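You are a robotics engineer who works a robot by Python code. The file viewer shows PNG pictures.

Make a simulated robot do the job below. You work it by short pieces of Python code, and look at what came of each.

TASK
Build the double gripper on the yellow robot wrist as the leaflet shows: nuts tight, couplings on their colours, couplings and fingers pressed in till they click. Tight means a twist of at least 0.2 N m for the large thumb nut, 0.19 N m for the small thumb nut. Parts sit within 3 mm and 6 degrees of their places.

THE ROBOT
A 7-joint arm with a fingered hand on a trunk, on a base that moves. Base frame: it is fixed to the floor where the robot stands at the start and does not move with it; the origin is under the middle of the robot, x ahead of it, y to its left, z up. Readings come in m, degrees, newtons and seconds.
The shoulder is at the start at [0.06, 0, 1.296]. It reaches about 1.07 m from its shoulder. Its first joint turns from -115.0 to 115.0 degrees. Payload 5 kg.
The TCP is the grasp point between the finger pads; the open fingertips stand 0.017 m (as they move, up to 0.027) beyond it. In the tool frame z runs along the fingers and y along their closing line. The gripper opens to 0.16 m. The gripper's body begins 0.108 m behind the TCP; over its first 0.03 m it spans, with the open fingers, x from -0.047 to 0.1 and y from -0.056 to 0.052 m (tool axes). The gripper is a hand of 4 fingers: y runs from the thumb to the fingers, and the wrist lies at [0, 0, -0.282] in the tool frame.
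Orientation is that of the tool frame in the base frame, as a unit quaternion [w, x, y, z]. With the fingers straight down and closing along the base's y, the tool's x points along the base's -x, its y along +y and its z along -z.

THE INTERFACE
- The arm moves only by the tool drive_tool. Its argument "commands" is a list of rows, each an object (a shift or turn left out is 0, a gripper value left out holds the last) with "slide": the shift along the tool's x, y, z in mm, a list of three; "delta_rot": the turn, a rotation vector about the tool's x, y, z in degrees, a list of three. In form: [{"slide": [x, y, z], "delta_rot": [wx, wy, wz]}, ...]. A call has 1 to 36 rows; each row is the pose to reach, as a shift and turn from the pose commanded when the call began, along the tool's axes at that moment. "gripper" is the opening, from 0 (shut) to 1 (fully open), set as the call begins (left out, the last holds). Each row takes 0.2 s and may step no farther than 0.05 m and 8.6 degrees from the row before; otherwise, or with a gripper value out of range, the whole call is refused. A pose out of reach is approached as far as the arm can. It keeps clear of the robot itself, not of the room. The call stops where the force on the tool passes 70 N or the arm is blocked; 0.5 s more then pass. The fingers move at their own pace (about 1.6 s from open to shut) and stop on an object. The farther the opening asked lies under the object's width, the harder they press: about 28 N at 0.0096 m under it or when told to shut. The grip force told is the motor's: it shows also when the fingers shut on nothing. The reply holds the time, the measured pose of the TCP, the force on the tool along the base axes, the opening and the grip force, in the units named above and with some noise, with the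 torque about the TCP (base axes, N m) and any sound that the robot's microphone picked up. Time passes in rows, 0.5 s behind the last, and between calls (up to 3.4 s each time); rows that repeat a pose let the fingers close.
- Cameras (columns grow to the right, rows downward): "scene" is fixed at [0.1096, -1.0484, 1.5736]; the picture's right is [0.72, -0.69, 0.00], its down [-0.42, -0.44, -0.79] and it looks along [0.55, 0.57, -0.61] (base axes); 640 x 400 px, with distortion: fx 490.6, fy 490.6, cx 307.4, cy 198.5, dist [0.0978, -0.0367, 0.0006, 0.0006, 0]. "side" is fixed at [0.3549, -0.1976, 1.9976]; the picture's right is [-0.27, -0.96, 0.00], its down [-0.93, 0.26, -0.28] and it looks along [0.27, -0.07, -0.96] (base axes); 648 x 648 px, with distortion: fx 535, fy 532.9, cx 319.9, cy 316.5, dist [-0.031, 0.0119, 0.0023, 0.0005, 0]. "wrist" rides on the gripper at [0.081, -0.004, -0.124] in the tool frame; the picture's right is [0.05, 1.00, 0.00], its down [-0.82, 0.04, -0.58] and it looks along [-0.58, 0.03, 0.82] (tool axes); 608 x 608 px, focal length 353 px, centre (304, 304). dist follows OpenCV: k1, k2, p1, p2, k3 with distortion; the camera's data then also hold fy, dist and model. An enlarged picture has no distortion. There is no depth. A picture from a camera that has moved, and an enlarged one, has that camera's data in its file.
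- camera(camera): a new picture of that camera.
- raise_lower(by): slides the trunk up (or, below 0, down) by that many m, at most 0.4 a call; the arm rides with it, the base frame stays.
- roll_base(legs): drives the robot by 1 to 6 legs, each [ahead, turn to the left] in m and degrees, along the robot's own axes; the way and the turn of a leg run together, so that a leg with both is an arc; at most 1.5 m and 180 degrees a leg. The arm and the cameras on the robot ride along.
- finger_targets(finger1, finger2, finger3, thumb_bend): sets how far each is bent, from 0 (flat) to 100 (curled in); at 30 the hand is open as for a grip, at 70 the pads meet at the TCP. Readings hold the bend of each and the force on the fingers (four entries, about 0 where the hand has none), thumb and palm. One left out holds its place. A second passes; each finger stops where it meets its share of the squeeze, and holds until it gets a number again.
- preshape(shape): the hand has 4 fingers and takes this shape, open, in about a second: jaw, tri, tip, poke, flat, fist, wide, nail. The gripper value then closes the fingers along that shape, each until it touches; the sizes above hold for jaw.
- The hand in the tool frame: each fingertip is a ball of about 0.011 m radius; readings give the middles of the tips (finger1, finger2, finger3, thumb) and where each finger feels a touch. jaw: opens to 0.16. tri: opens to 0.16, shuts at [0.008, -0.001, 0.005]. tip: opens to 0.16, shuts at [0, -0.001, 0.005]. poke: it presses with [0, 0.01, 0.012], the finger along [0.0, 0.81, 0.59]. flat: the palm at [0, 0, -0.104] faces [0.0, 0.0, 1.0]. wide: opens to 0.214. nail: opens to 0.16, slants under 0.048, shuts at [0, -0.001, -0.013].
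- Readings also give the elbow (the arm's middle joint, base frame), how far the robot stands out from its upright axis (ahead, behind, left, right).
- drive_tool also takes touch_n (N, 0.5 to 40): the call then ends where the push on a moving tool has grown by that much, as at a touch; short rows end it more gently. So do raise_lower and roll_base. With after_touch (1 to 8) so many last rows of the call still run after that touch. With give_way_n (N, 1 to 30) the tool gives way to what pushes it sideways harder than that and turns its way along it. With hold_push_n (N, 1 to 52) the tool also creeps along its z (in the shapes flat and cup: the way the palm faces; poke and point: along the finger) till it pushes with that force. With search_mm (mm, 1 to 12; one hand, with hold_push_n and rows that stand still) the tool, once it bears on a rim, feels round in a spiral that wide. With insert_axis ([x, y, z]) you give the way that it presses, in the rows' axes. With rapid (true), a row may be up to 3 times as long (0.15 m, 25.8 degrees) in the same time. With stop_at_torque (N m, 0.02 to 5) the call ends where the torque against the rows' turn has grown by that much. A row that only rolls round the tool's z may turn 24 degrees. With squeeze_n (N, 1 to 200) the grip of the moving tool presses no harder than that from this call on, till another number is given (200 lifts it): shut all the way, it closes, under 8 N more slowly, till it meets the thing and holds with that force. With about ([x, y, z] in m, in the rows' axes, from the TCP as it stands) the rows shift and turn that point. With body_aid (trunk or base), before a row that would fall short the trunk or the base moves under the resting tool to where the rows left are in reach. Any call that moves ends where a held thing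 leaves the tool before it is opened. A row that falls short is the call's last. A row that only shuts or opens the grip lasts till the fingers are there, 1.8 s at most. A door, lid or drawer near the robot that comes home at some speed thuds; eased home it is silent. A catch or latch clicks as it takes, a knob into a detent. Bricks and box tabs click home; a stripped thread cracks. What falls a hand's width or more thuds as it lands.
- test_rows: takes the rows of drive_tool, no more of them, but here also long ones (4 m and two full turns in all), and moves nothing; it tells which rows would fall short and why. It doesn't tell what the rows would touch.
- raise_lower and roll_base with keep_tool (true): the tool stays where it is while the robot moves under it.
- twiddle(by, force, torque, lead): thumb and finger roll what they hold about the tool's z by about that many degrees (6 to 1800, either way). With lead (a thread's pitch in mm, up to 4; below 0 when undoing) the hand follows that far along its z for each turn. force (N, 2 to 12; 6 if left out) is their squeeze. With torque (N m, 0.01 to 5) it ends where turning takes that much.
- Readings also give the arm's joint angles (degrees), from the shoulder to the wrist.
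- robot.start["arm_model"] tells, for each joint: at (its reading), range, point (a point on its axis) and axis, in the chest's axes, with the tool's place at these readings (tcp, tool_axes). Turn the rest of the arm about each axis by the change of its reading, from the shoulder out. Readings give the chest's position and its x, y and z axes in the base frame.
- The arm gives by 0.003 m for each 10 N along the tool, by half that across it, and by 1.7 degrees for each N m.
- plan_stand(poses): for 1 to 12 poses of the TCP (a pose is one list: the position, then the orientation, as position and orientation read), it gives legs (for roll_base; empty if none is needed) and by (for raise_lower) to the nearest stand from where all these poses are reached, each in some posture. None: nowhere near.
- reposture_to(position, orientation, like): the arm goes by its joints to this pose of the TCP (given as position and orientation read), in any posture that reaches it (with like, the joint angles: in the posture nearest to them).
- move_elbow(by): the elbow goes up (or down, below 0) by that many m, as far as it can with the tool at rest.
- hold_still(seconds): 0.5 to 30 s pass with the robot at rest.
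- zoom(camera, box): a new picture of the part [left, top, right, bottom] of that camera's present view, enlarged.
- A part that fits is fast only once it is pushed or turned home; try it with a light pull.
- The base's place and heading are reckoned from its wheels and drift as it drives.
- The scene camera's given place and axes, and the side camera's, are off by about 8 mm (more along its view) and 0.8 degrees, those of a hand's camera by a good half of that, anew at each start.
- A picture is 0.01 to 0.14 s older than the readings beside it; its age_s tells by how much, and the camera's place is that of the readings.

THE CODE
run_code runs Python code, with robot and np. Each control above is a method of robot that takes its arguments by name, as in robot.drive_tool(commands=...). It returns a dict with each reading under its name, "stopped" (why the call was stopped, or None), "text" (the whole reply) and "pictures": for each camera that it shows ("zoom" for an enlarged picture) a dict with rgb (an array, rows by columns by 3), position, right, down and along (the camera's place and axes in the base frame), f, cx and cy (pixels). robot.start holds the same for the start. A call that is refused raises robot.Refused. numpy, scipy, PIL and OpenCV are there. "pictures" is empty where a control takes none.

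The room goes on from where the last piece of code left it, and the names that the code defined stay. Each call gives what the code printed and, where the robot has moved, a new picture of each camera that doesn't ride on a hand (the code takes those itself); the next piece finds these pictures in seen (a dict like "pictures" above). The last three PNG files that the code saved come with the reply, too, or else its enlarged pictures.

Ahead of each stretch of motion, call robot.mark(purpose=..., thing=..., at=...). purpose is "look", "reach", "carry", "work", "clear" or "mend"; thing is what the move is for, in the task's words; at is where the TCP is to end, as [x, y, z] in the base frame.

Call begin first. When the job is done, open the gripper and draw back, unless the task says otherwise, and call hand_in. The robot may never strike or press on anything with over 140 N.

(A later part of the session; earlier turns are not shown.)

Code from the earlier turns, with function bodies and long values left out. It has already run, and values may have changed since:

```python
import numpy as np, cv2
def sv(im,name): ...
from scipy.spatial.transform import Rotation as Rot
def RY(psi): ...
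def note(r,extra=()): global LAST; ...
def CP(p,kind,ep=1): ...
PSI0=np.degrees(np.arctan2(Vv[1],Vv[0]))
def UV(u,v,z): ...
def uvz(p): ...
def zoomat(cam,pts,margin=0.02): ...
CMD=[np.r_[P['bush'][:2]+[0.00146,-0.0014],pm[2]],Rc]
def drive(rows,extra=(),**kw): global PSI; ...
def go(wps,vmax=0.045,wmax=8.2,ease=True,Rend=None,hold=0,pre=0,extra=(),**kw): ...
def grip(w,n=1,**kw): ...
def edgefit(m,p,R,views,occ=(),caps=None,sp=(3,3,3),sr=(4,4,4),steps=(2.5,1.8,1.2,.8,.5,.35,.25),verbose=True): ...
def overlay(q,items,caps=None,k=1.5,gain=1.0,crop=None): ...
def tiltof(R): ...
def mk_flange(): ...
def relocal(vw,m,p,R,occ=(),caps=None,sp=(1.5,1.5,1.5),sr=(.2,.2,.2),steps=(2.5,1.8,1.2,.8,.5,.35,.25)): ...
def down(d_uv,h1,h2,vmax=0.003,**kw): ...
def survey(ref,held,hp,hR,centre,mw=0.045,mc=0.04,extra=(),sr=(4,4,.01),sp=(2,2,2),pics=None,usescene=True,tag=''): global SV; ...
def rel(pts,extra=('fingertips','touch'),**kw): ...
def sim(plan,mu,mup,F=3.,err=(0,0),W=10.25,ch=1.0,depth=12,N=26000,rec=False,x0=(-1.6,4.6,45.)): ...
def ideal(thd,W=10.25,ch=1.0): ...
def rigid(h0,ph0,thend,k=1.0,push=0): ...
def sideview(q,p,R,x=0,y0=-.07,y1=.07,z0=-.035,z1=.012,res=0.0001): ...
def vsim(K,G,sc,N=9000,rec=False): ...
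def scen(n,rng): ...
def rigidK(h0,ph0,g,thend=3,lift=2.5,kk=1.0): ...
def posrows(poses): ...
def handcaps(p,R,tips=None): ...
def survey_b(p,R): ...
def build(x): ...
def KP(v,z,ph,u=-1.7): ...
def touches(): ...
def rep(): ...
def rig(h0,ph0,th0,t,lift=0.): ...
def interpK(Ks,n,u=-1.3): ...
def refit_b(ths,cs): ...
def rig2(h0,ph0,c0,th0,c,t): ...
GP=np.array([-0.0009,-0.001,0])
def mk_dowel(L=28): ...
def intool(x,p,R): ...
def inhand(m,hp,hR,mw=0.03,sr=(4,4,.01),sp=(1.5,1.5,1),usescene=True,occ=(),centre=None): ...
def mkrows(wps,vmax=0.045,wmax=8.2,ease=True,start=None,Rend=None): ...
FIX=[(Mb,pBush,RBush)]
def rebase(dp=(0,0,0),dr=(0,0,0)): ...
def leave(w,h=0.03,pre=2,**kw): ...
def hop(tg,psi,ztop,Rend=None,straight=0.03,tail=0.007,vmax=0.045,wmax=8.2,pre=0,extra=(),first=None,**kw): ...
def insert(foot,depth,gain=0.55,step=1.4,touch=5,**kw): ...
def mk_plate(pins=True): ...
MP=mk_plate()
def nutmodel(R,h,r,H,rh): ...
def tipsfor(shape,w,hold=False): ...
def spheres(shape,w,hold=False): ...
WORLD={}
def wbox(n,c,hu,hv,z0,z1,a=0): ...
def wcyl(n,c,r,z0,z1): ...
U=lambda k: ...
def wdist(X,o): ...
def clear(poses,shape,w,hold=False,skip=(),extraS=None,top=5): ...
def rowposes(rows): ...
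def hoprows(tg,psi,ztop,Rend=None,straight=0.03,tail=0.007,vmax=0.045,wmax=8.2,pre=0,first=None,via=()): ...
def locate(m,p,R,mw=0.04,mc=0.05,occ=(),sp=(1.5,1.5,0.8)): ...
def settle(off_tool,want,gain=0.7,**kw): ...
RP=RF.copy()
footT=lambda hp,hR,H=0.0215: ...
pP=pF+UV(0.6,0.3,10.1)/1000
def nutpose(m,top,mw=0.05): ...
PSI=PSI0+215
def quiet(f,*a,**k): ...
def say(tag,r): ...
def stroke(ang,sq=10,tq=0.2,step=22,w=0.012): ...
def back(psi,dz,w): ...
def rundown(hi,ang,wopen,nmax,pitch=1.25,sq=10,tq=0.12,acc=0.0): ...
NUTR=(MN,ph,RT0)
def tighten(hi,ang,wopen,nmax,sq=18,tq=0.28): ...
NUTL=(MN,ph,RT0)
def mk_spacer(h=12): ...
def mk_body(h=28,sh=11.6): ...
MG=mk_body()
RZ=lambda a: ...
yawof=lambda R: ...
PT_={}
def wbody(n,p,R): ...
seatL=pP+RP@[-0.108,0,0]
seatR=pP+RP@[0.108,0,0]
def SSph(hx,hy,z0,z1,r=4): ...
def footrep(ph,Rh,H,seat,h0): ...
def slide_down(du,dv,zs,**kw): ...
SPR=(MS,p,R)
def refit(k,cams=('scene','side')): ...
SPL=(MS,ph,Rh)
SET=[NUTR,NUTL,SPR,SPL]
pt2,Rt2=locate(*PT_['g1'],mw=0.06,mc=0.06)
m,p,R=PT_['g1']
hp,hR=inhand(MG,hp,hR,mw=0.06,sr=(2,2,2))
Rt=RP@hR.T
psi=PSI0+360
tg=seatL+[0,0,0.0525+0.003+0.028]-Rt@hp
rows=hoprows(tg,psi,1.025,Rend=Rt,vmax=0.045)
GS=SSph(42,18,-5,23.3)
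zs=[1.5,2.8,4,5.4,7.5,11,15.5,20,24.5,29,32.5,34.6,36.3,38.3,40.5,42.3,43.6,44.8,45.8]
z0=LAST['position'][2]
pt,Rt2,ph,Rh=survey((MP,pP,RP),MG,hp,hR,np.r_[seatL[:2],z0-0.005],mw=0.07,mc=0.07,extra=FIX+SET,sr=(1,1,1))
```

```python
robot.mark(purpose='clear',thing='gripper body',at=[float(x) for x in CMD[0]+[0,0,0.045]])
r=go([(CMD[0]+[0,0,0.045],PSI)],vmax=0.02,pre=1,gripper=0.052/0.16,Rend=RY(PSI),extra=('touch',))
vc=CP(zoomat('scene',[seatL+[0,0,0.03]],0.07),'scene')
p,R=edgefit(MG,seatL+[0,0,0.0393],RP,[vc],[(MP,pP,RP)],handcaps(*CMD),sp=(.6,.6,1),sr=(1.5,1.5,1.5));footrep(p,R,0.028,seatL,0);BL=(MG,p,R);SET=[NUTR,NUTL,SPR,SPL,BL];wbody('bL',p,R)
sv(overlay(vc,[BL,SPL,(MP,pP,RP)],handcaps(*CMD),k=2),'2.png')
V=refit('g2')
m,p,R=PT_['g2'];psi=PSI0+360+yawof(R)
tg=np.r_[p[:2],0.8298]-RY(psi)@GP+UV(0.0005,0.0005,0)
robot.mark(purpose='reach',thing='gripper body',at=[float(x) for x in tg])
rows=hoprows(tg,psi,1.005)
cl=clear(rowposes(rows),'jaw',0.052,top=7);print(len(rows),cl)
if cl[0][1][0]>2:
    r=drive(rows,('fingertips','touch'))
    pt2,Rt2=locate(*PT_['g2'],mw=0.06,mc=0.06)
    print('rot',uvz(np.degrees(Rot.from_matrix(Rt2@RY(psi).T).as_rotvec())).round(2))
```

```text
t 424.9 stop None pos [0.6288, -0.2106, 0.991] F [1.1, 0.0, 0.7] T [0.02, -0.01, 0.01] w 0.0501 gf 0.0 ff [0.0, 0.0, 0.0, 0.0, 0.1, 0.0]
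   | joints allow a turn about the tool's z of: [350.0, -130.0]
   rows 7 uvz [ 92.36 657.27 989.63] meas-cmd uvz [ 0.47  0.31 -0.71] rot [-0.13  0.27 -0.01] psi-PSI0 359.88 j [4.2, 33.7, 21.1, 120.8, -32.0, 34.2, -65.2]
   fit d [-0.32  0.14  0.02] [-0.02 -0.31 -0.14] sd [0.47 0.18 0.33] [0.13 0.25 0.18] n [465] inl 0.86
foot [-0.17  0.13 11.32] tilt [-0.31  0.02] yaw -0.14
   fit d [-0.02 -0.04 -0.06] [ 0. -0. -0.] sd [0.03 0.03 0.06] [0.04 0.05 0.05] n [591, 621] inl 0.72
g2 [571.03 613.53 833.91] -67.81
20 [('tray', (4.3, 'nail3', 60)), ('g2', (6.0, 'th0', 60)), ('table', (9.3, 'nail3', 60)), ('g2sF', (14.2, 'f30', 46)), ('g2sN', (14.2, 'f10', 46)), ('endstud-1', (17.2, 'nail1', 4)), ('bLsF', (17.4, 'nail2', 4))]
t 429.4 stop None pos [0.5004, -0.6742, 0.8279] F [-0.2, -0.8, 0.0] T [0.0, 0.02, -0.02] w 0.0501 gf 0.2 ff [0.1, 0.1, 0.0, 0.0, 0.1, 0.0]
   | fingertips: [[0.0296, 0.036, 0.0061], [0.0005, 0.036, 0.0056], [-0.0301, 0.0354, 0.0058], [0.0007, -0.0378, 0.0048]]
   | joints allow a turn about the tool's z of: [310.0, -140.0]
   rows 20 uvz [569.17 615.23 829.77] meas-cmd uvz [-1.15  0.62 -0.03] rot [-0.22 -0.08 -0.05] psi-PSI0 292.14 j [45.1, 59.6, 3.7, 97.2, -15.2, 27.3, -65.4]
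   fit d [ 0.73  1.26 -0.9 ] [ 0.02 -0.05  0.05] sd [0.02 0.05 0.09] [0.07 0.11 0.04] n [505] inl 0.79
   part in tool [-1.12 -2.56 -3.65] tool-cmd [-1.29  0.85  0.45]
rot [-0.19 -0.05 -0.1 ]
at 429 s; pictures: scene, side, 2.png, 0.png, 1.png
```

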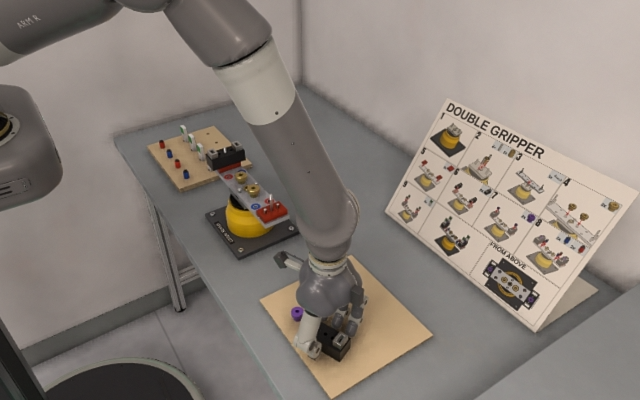

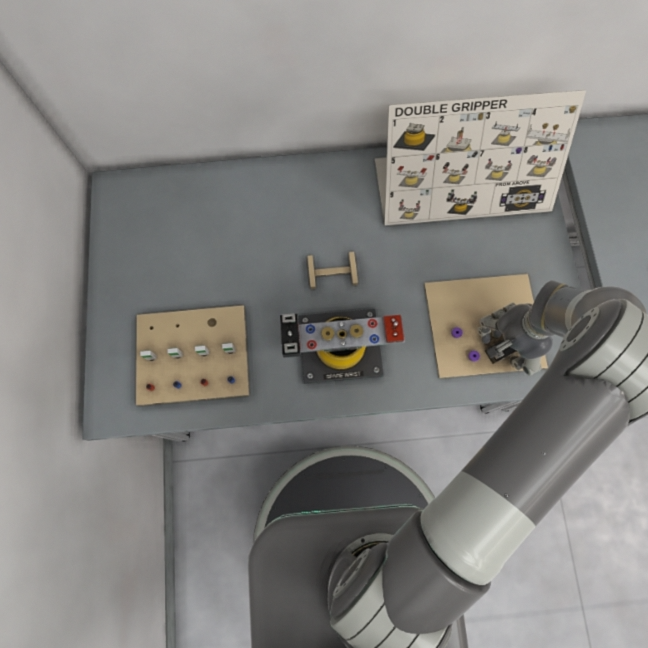

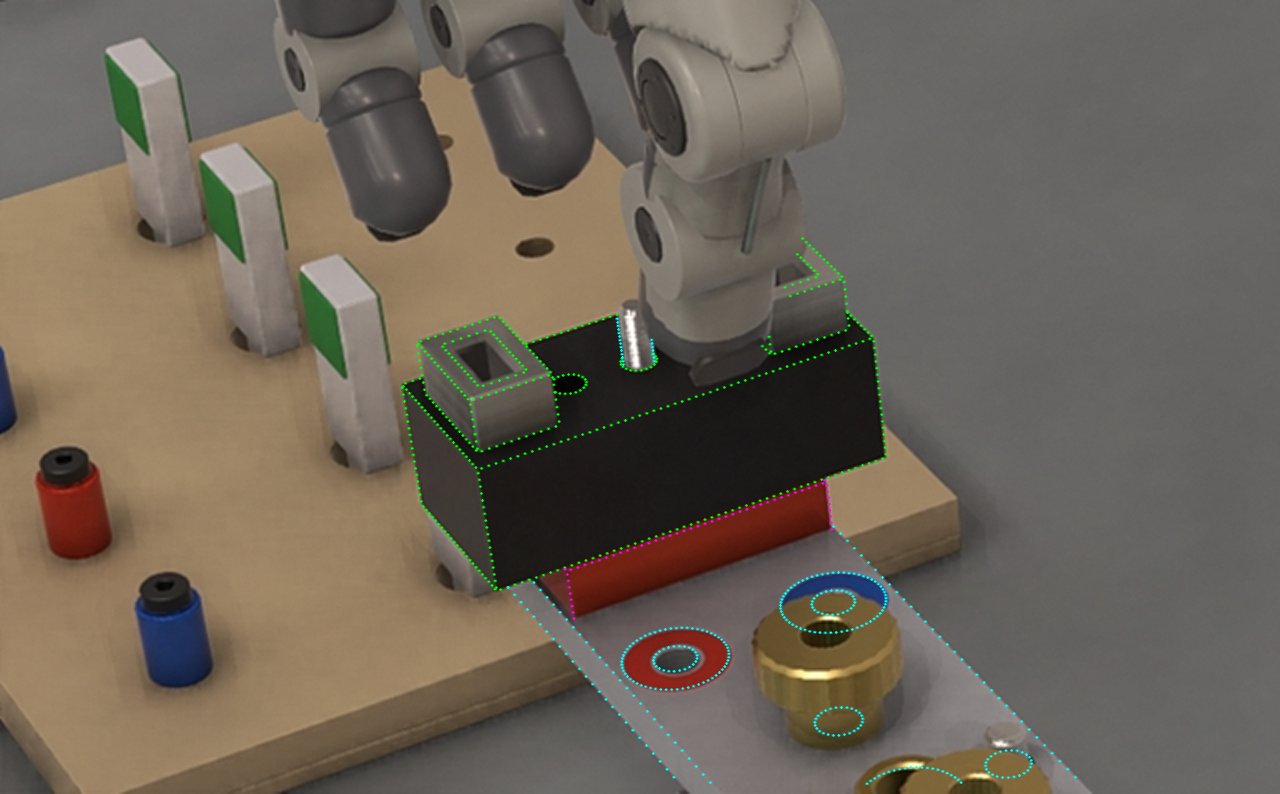

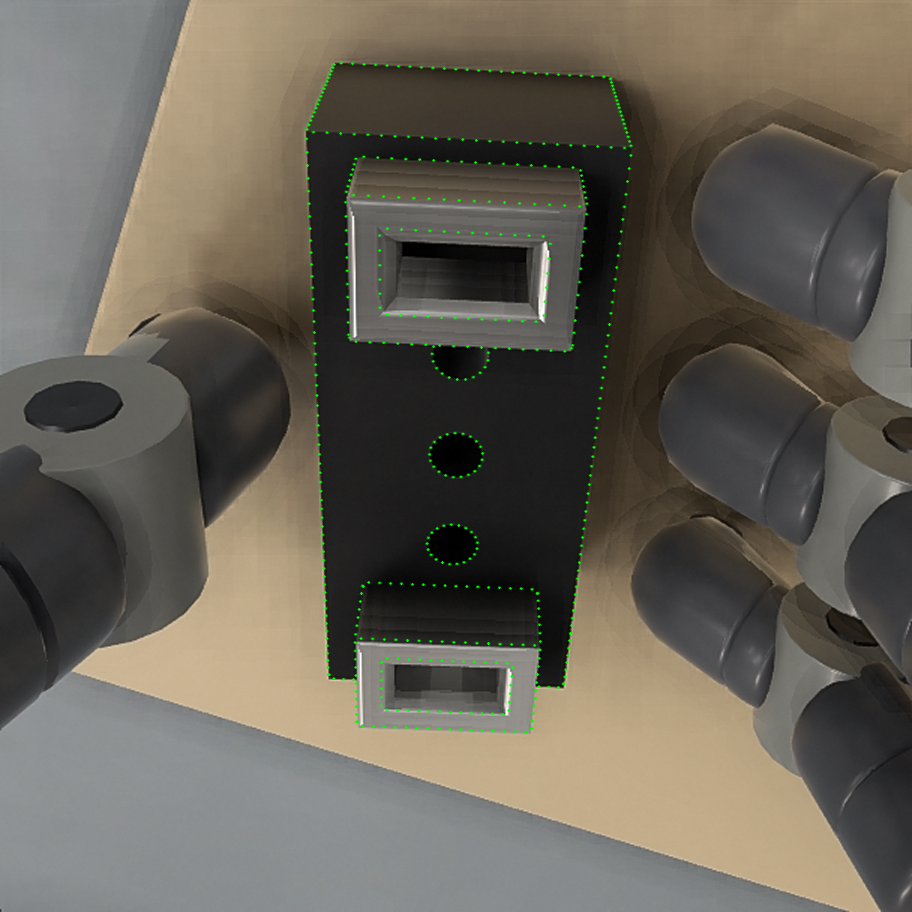

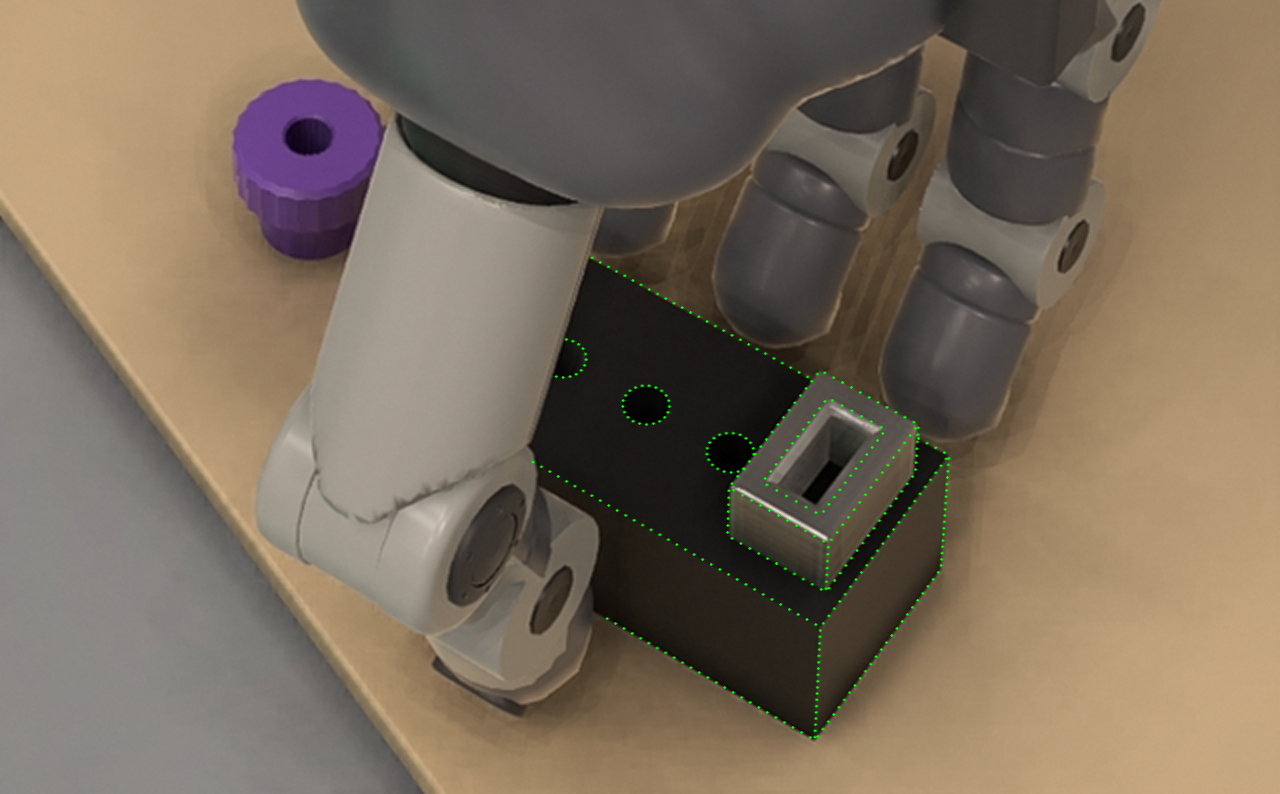

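```python
settle([-1.12,-2.56,-3.65],[-0.7,-0.2,-4.2],0.8)
r=grip(0.022,n=2,squeeze_n=20)
robot.mark(purpose='carry',thing='gripper body',at=[float(x) for x in seatR+[0,0,0.0352]])
m,p,R=PT_['g2'];hp=np.array([-0.7,0,-4.5])/1000;hR=Rt2.T@R
r=rel([(0,0,4),(0,0,14),(0,0,30),(0,0,44)])
hp,hR=inhand(MG,hp,hR,mw=0.06,sr=(2,2,2))
```

```text
t 430.1 stop None pos [0.4978, -0.6736, 0.8294] F [-0.3, -0.5, 0.1] T [0.01, -0.01, -0.02] w 0.0501 gf 0.0 ff [0.1, 0.0, 0.0, 0.0, 0.0, 0.1]
   | joints allow a turn about the tool's z of: [310.0, -140.0]
   rows 2 uvz [572.65 612.23 829.65] meas-cmd uvz [ 1.3  -0.76  0.29] rot [-0.15 -0.03 -0.18] psi-PSI0 292.01 j [45.4, 59.7, 3.7, 97.3, -15.2, 27.2, -65.6]
t 431.2 stop None pos [0.4977, -0.6736, 0.829] F [-0.4, -0.9, 0.6] T [-0.01, 0.0, 0.01] w 0.0326 gf 20.1 ff [6.3, 6.2, 6.1, 0.0, 18.9, 0.0]
   | mean force: [-0.22, 0.09, 0.24]
   | fingertips: [[0.0302, 0.0276, 0.0065], [0.0006, 0.0266, 0.0061], [-0.0301, 0.0272, 0.0066], [0.0, -0.0271, 0.0026]]
   | touch: [[0.0296, 0.0181, 0.0054], [-0.0003, 0.0194, 0.0065], [-0.0297, 0.0189, 0.0063], [0.0004, -0.0172, 0.0044]]
   | joints allow a turn about the tool's z of: [310.0, -140.0]
   rows 2 uvz [572.62 612.12 829.32] meas-cmd uvz [ 1.27 -0.87 -0.04] rot [-0.15 -0.01 -0.18] psi-PSI0 292.01 j [45.4, 59.7, 3.7, 97.3, -15.2, 27.2, -65.6]
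t 432.5 stop None pos [0.4961, -0.6749, 0.8714] F [0.3, -0.3, -2.2] T [-0.02, -0.01, -0.01] w 0.0324 gf 20.5 ff [6.1, 6.0, 6.1, 0.0, 18.2, 0.0]
   | fingertips: [[0.0302, 0.0276, 0.0065], [0.0006, 0.0266, 0.0061], [-0.0301, 0.0272, 0.0066], [0.0003, -0.0269, 0.0036]]
   | touch: [[0.0303, 0.0201, 0.0064], [-0.0006, 0.0187, 0.0056], [-0.0301, 0.0188, 0.0055], [-0.0004, -0.0161, 0.0039]]
   | joints allow a turn about the tool's z of: [310.0, -130.0]
   rows 4 uvz [571.73 612.6  872.8 ] meas-cmd uvz [ 0.38 -0.39 -0.56] rot [-0.16 -0.07 -0.14] psi-PSI0 292.06 j [45.8, 54.2, 4.3, 99.9, -15.8, 30.4, -66.6]
   cmd moved [ 0. -0. 44.] reading uvz [572.1 611.8 871.4]
   fit d [-0.88 -0.24  0.24] [-0.   -1.71 -0.01] sd [0.02 0.05 0.09] [0.08 0.13 0.04] n [502] inl 0.79
   fit d [-1.14 -1.14 -0.27] [ 0. -0.  0.] sd [0.5  0.27 0.71] [0.01 0.01 0.01] n [350] inl 0.85
   fit d [-0.88 -0.24  0.25] [ 0.05 -0.03  0.02] sd [0.02 0.02 0.04] [0.06 0.1  0.04] n [502, 350] inl 0.82
   fit d [-0.42 -0.23 -0.61] [ 0. -0.  0.] sd [0.5  0.27 0.7 ] [0.01 0.01 0.01] n [350] inl 0.86
   fit d [-0.88 -0.23  0.25] [0.01 0.   0.  ] sd [0.02 0.02 0.04] [0.06 0.1  0.04] n [502, 350] inl 0.82
   in tool [-0.46  0.89 -4.72] axis in tool deg [0.09 1.54] tilt uv [-0.73  1.55]
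at 432 s; pictures: scene, side, 0.png, 1.png
```

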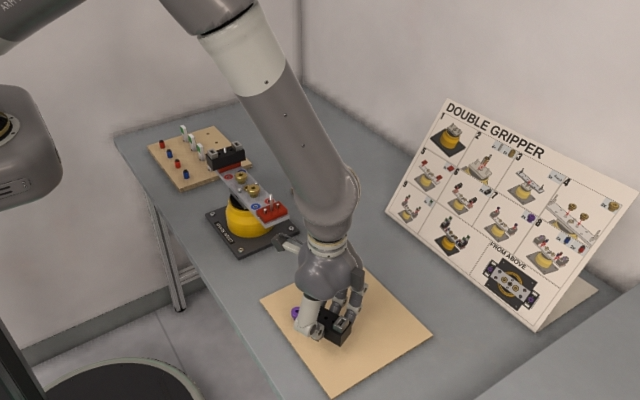

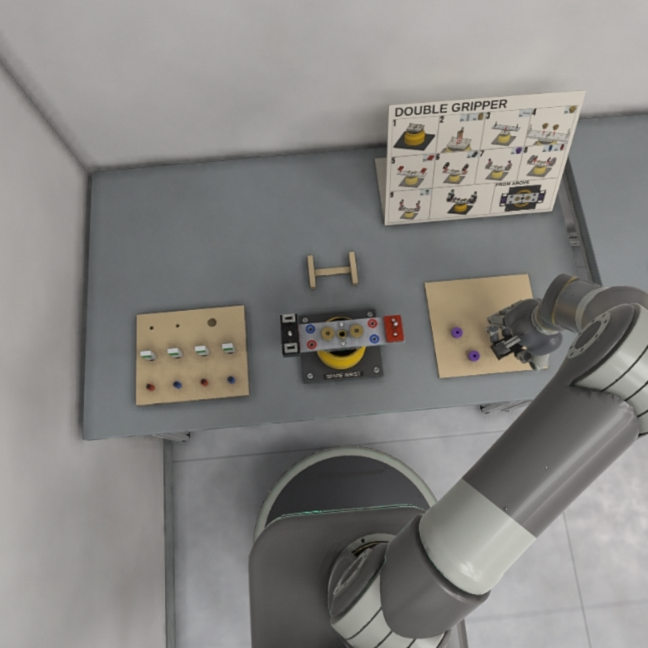

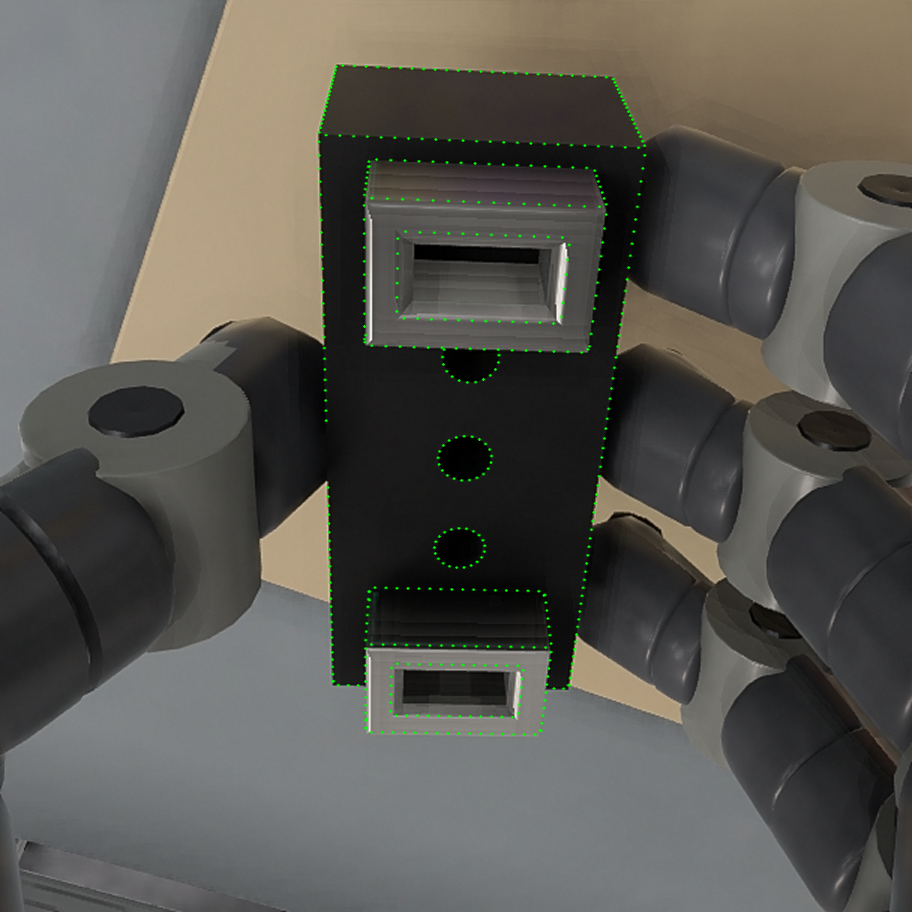

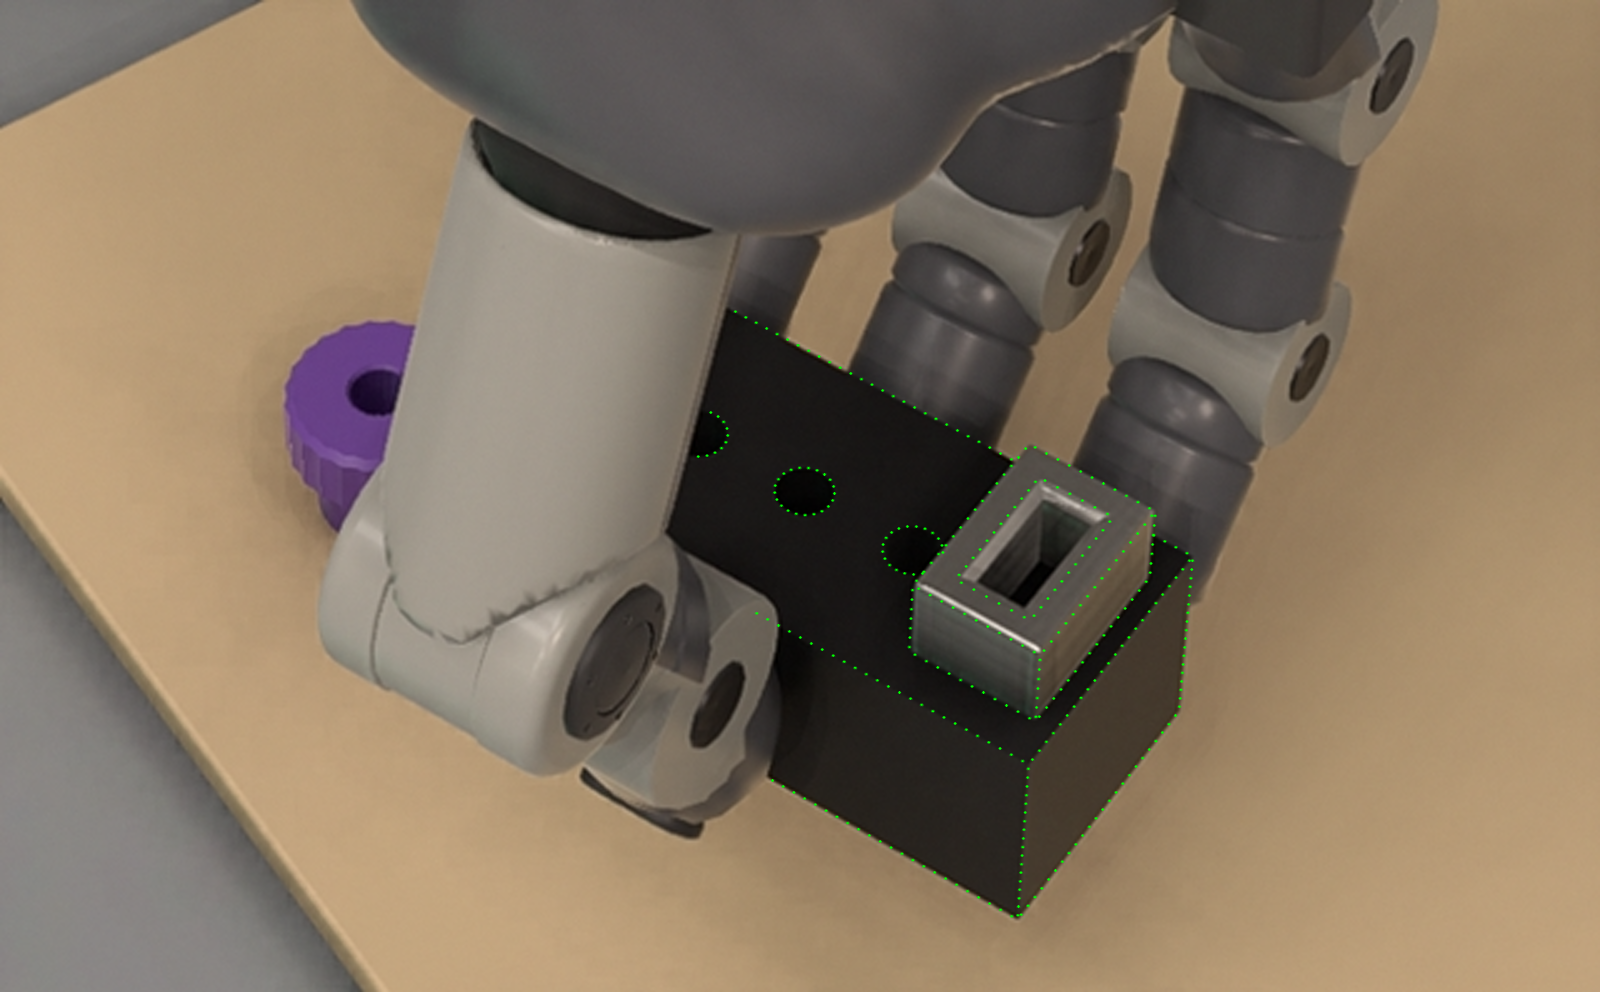

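```python
Rt=RP@hR.T;psi=PSI0+360
tg=seatR+[0,0,0.0525+0.003+0.028]-Rt@hp
for k in('g2','g2sF','g2sN'): WORLD.pop(k)
PT_.pop('g2')
rows=hoprows(tg,psi,1.025,Rend=Rt,vmax=0.045)
cl=clear(rowposes(rows)[3:],'jaw',0.036,True,extraS=GS);print(len(rows),cl)
r=drive(rows,('fingertips','touch'))
pt,Rt2,ph,Rh=survey((MP,pP,RP),MG,hp,hR,seatR+[0,0,0.055],mw=0.07,mc=0.07,extra=FIX+SET,sr=(1,1,1))
ft=footrep(ph,Rh,0.028,seatR,52.4)
```

```text
17 [('endstud+1', (3.2, 'held', 48)), ('pin+1-1', (36.9, 'held', 48)), ('pin+1+1', (37.1, 'held', 48)), ('spR', (43.1, 'held', 48)), ('n2', (46.6, 'held', 0))]
t 436.3 stop None pos [0.5881, -0.4243, 0.9883] F [-0.4, 0.6, -1.3] T [0.0, 0.0, -0.01] w 0.0316 gf 19.6 ff [5.7, 5.7, 5.9, 0.0, 17.2, 0.1]
   | fingertips: [[0.0303, 0.0265, 0.0057], [-0.0008, 0.0256, 0.0051], [-0.0302, 0.0257, 0.0063], [0.0003, -0.0269, 0.0036]]
   | touch: [[0.0295, 0.0176, 0.0062], [0.001, 0.0181, 0.0058], [-0.0296, 0.0175, 0.0063], [-0.0013, -0.0174, 0.0034]]
   | joints allow a turn about the tool's z of: [360.0, -100.0]
   rows 17 uvz [308.56 655.67 989.72] meas-cmd uvz [ 0.07 -0.18  0.74] rot [-0.07 -0.01  0.08] psi-PSI0 359.94 j [33.5, 34.5, 22.3, 120.2, -31.3, 34.7, -94.4]
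   fit d [ 0.53  0.21 -0.23] [ 0.   -0.06  0.24] sd [0.12 0.17 0.43] [0.18 0.19 0.09] n [144] inl 0.94
   tool - cmd [-0.27 -0.51  0.19] - reading [-0.63 -0.79  0.86] rot [-0.07  0.05 -0.16]
   fit d [0.32 0.77 0.31] [-1.14  0.2  -0.05] sd [0.02 0.04 0.06] [0.07 0.13 0.04] n [500, 357] inl 0.53
   in tool [-1.24  0.58 -5.04] tilt uv [0.25 1.21] yaw -0.24
foot [-0.07 -0.32  3.6 ] tilt [0.25 1.21] yaw -0.22
at 436 s; pictures: scene, side, 0.png, 1.png
```

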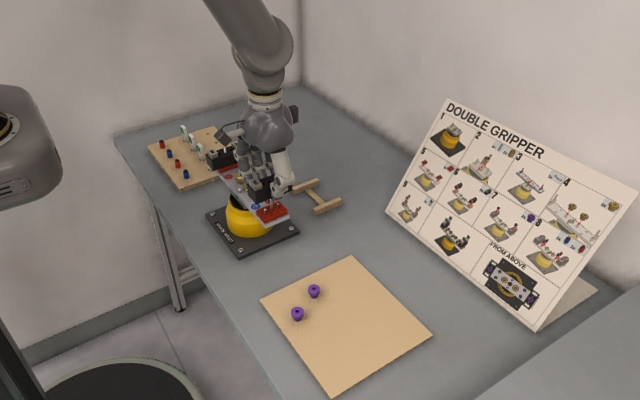

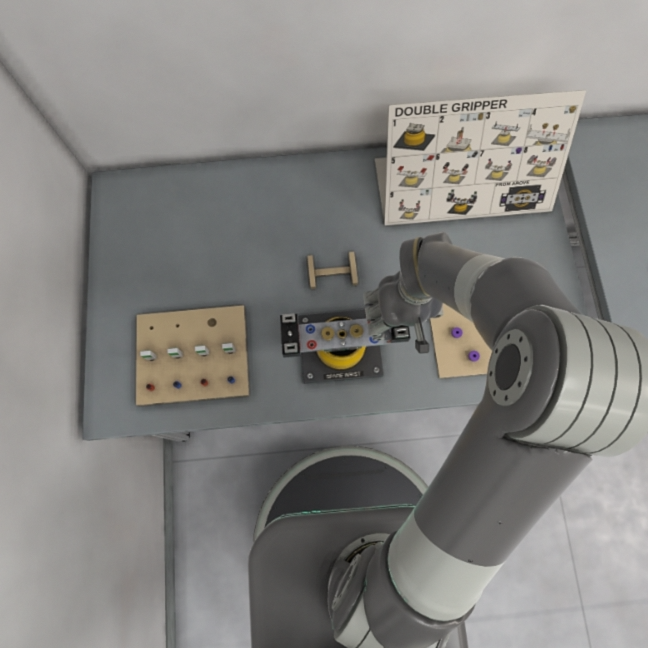

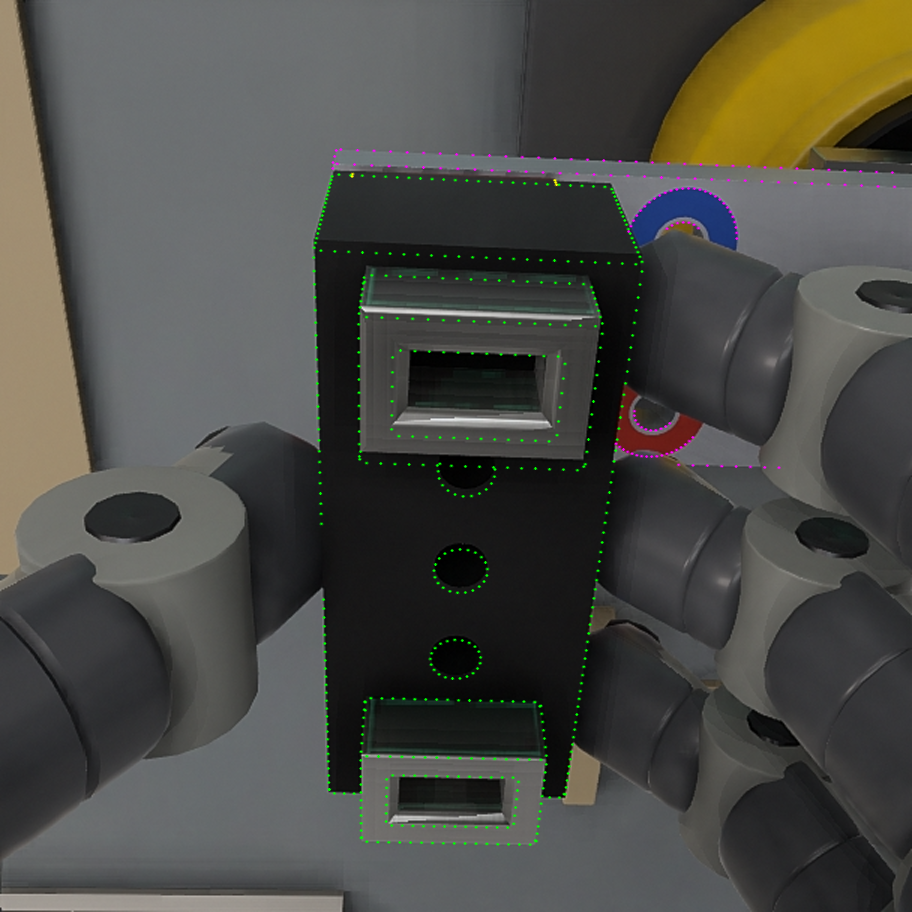

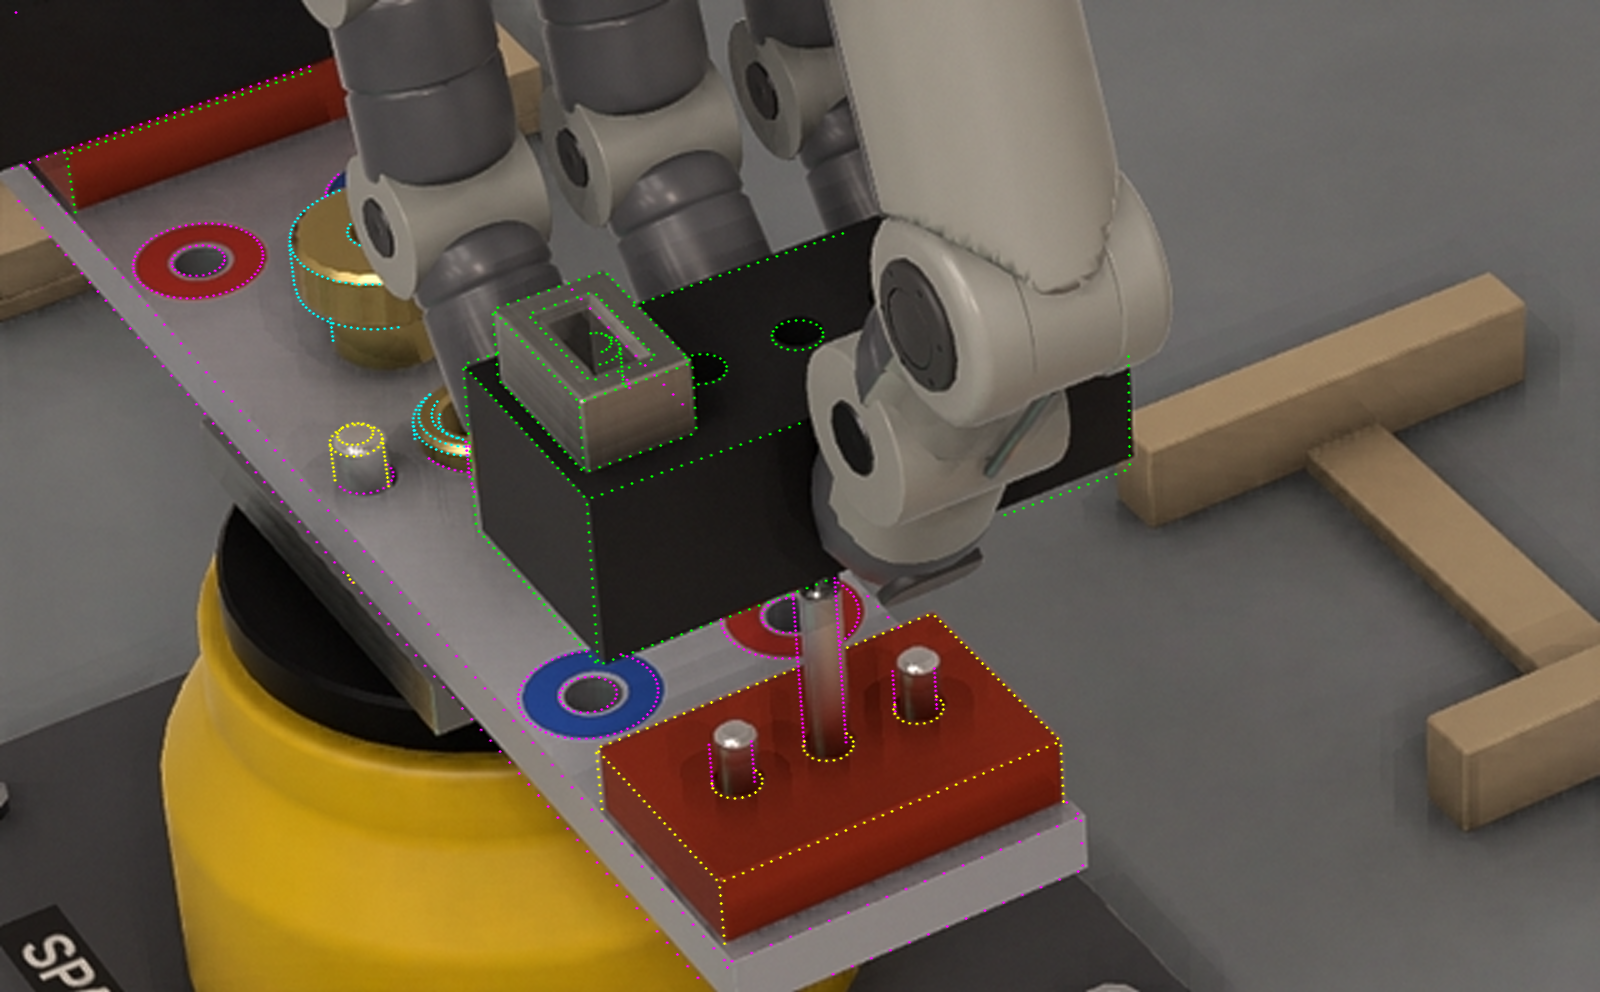

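```python
def refit2(m,hp,hR,pt,Rt2,sp=(0.2,0.8,0.8)):
    vw,vc,caps=SV['vw'],SV['vc'],SV['caps'];occ=[(MP,pP,RP)]+SET
    p,R=edgefit(m,pt+Rt2@hp,Rt2@hR,[vw],occ,caps,sp=(1,1,1),sr=(1.5,1.5,1.5));print('   in tool',intool(p,pt,Rt2),tiltof(R))
    p2,R2=edgefit(m,p,R,[vc],occ,caps,sp=sp,sr=(.1,.1,.1),steps=(1.8,1.2,.8,.5,.35))
    sv(overlay(vc,[(m,p2,R2),(MP,pP,RP)],caps,k=2.5),'1.png')
    return p,R,p2,R2
p,R,p2,R2=refit2(MG,hp,hR,pt,Rt2)
footrep(p,R,0.028,seatR,52.4);ft=footrep(p2,R2,0.028,seatR,52.4)
```

```text
fit d [0.33 0.06 0.03] [-0.01  0.39 -0.05] sd [0.02 0.05 0.09] [0.08 0.13 0.04] n [498] inl 0.71
   in tool [-0.53  0.56 -4.77] [0.44 0.09]
   fit d [-0.07  0.95  0.81] [ 0.04 -0.06  0.08] sd [0.19 0.1  0.17] [0.08 0.09 0.08] n [356] inl 0.89
foot [-0.16 -0.48  3.32] tilt [0.44 0.09] yaw -0.21
foot [-0.19  0.49  4.13] tilt [0.38 0.05] yaw -0.13
at 436 s; pictures: 1.png
```

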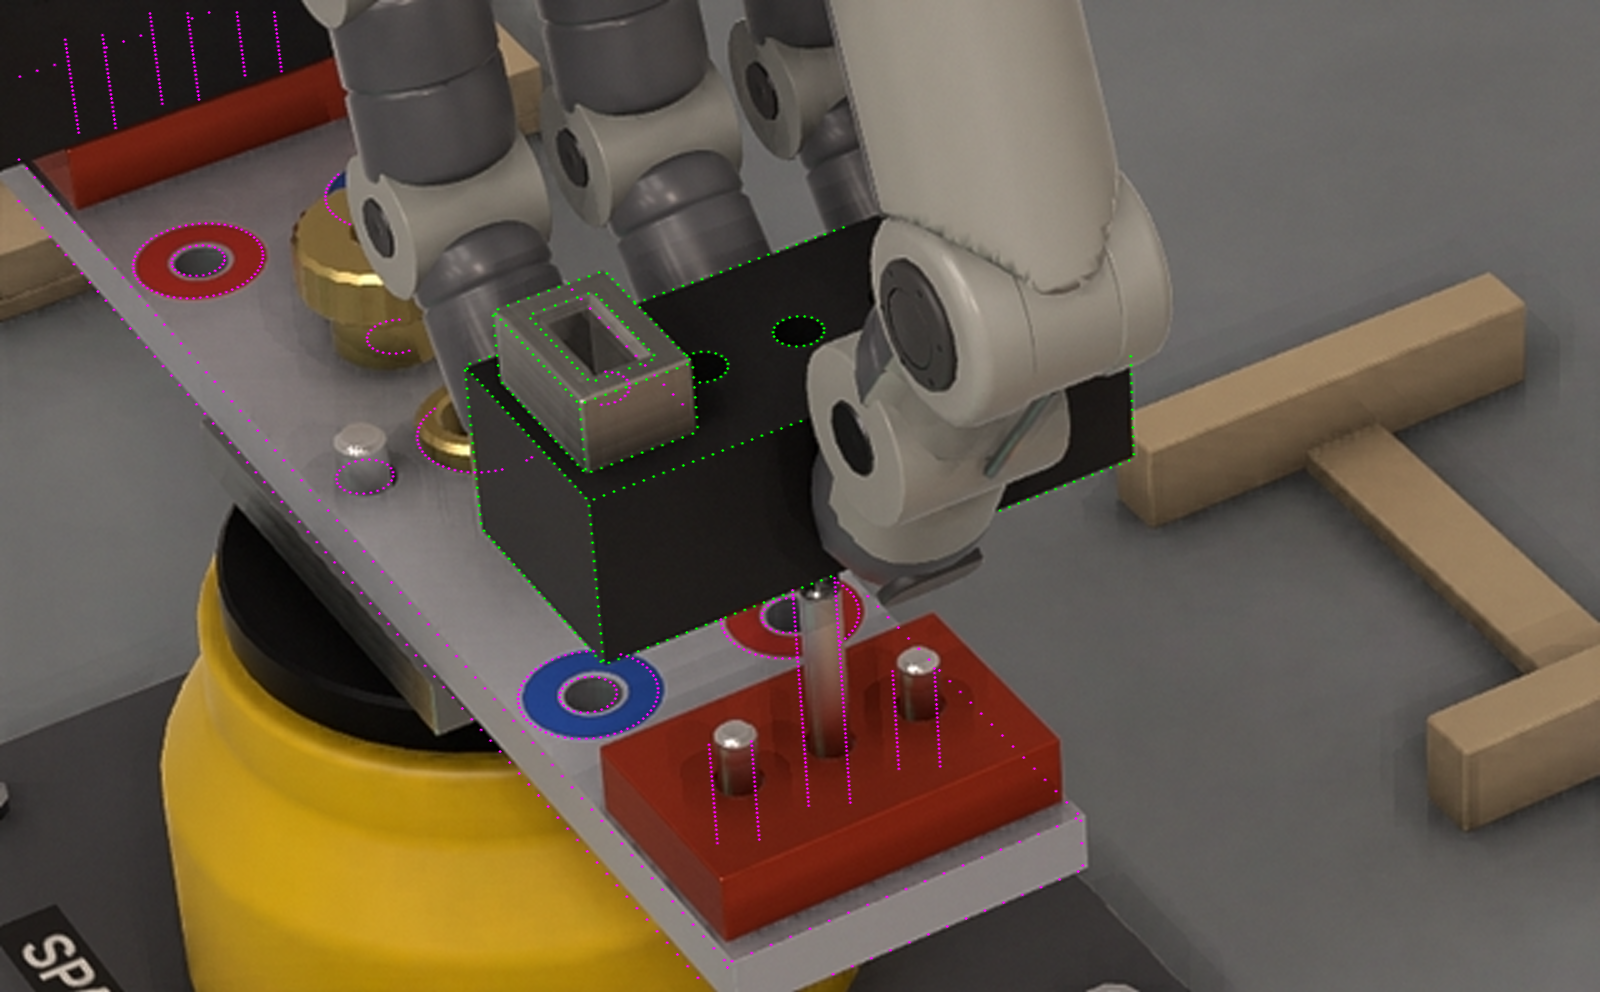

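```python
zs=[2,3.8,5.2,6.6,8.7,12,16.5,21,25.5,30,33.6,35.8,37.5,39.5,41.7,43.5,44.8,46,47]
r=slide_down(0.2,0.0,zs,touch_n=8)
z0=LAST['position'][2]
pt,Rt2,ph,Rh=survey((MP,pP,RP),MG,hp,hR,np.r_[seatR[:2],z0-0.005],mw=0.07,mc=0.07,extra=FIX+SET,sr=(1,1,1))
ft=footrep(ph,Rh,0.028,seatR,0)
```

```text
t 441.1 stop stopped in row 20: the force on the tool changed by as much as was asked; the commanded pose now lies on the row's line, as far along as the tool got pos [0.5883, -0.4241, 0.9446] F [-0.4, 1.3, -0.4] T [0.01, -0.01, 0.01] w 0.0309 gf 20.0 ff [6.6, 6.6, 6.6, 0.1, 17.9, 0.0]
   | fingertips: [[0.0303, 0.0265, 0.0057], [-0.0008, 0.0256, 0.0051], [-0.0302, 0.0257, 0.0063], [0.0003, -0.0269, 0.0036]]
   | touch: [[0.031, 0.018, 0.0059], [0.0004, 0.0179, 0.0059], [-0.0295, 0.0184, 0.0056], [0.0, -0.0182, 0.0039]]
   | joints allow a turn about the tool's z of: [360.0, -100.0]
   | stopped in row 20: the force on the tool changed by as much as was asked; the commanded pose now lies on the row's line, as far along as the tool got
   rows 20 uvz [309.65 655.98 946.04] meas-cmd uvz [ 0.96  0.13 -0.01] rot [ 0.1  -0.1  -0.03] psi-PSI0 359.84 j [30.6, 39.9, 18.8, 119.5, -33.0, 29.0, -90.2]
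   cmd moved [  0.2    0.   -42.92] reading uvz [308.6 656.3 944.6]
   fit d [0.05 0.39 0.59] [ 0.01 -0.08 -0.07] sd [0.08 0.24 0.7 ] [0.19 0.12 0.17] n [72] inl 0.99
   tool - cmd [-0.04 -0.04 -1.06] - reading [ 0.04 -0.48  0.39] rot [ 0.09 -0.02  0.04]
   fit d [0.3  0.03 0.24] [-0.15  0.39 -0.1 ] sd [0.02 0.03 0.05] [0.07 0.12 0.05] n [493, 346] inl 0.73
   in tool [-0.49  0.6  -4.97] tilt uv [0.36 0.06] yaw -0.08
foot [ 0.28 -0.05 11.76] tilt [0.36 0.06] yaw -0.06
at 441 s; pictures: scene, side, 0.png, 1.png
```

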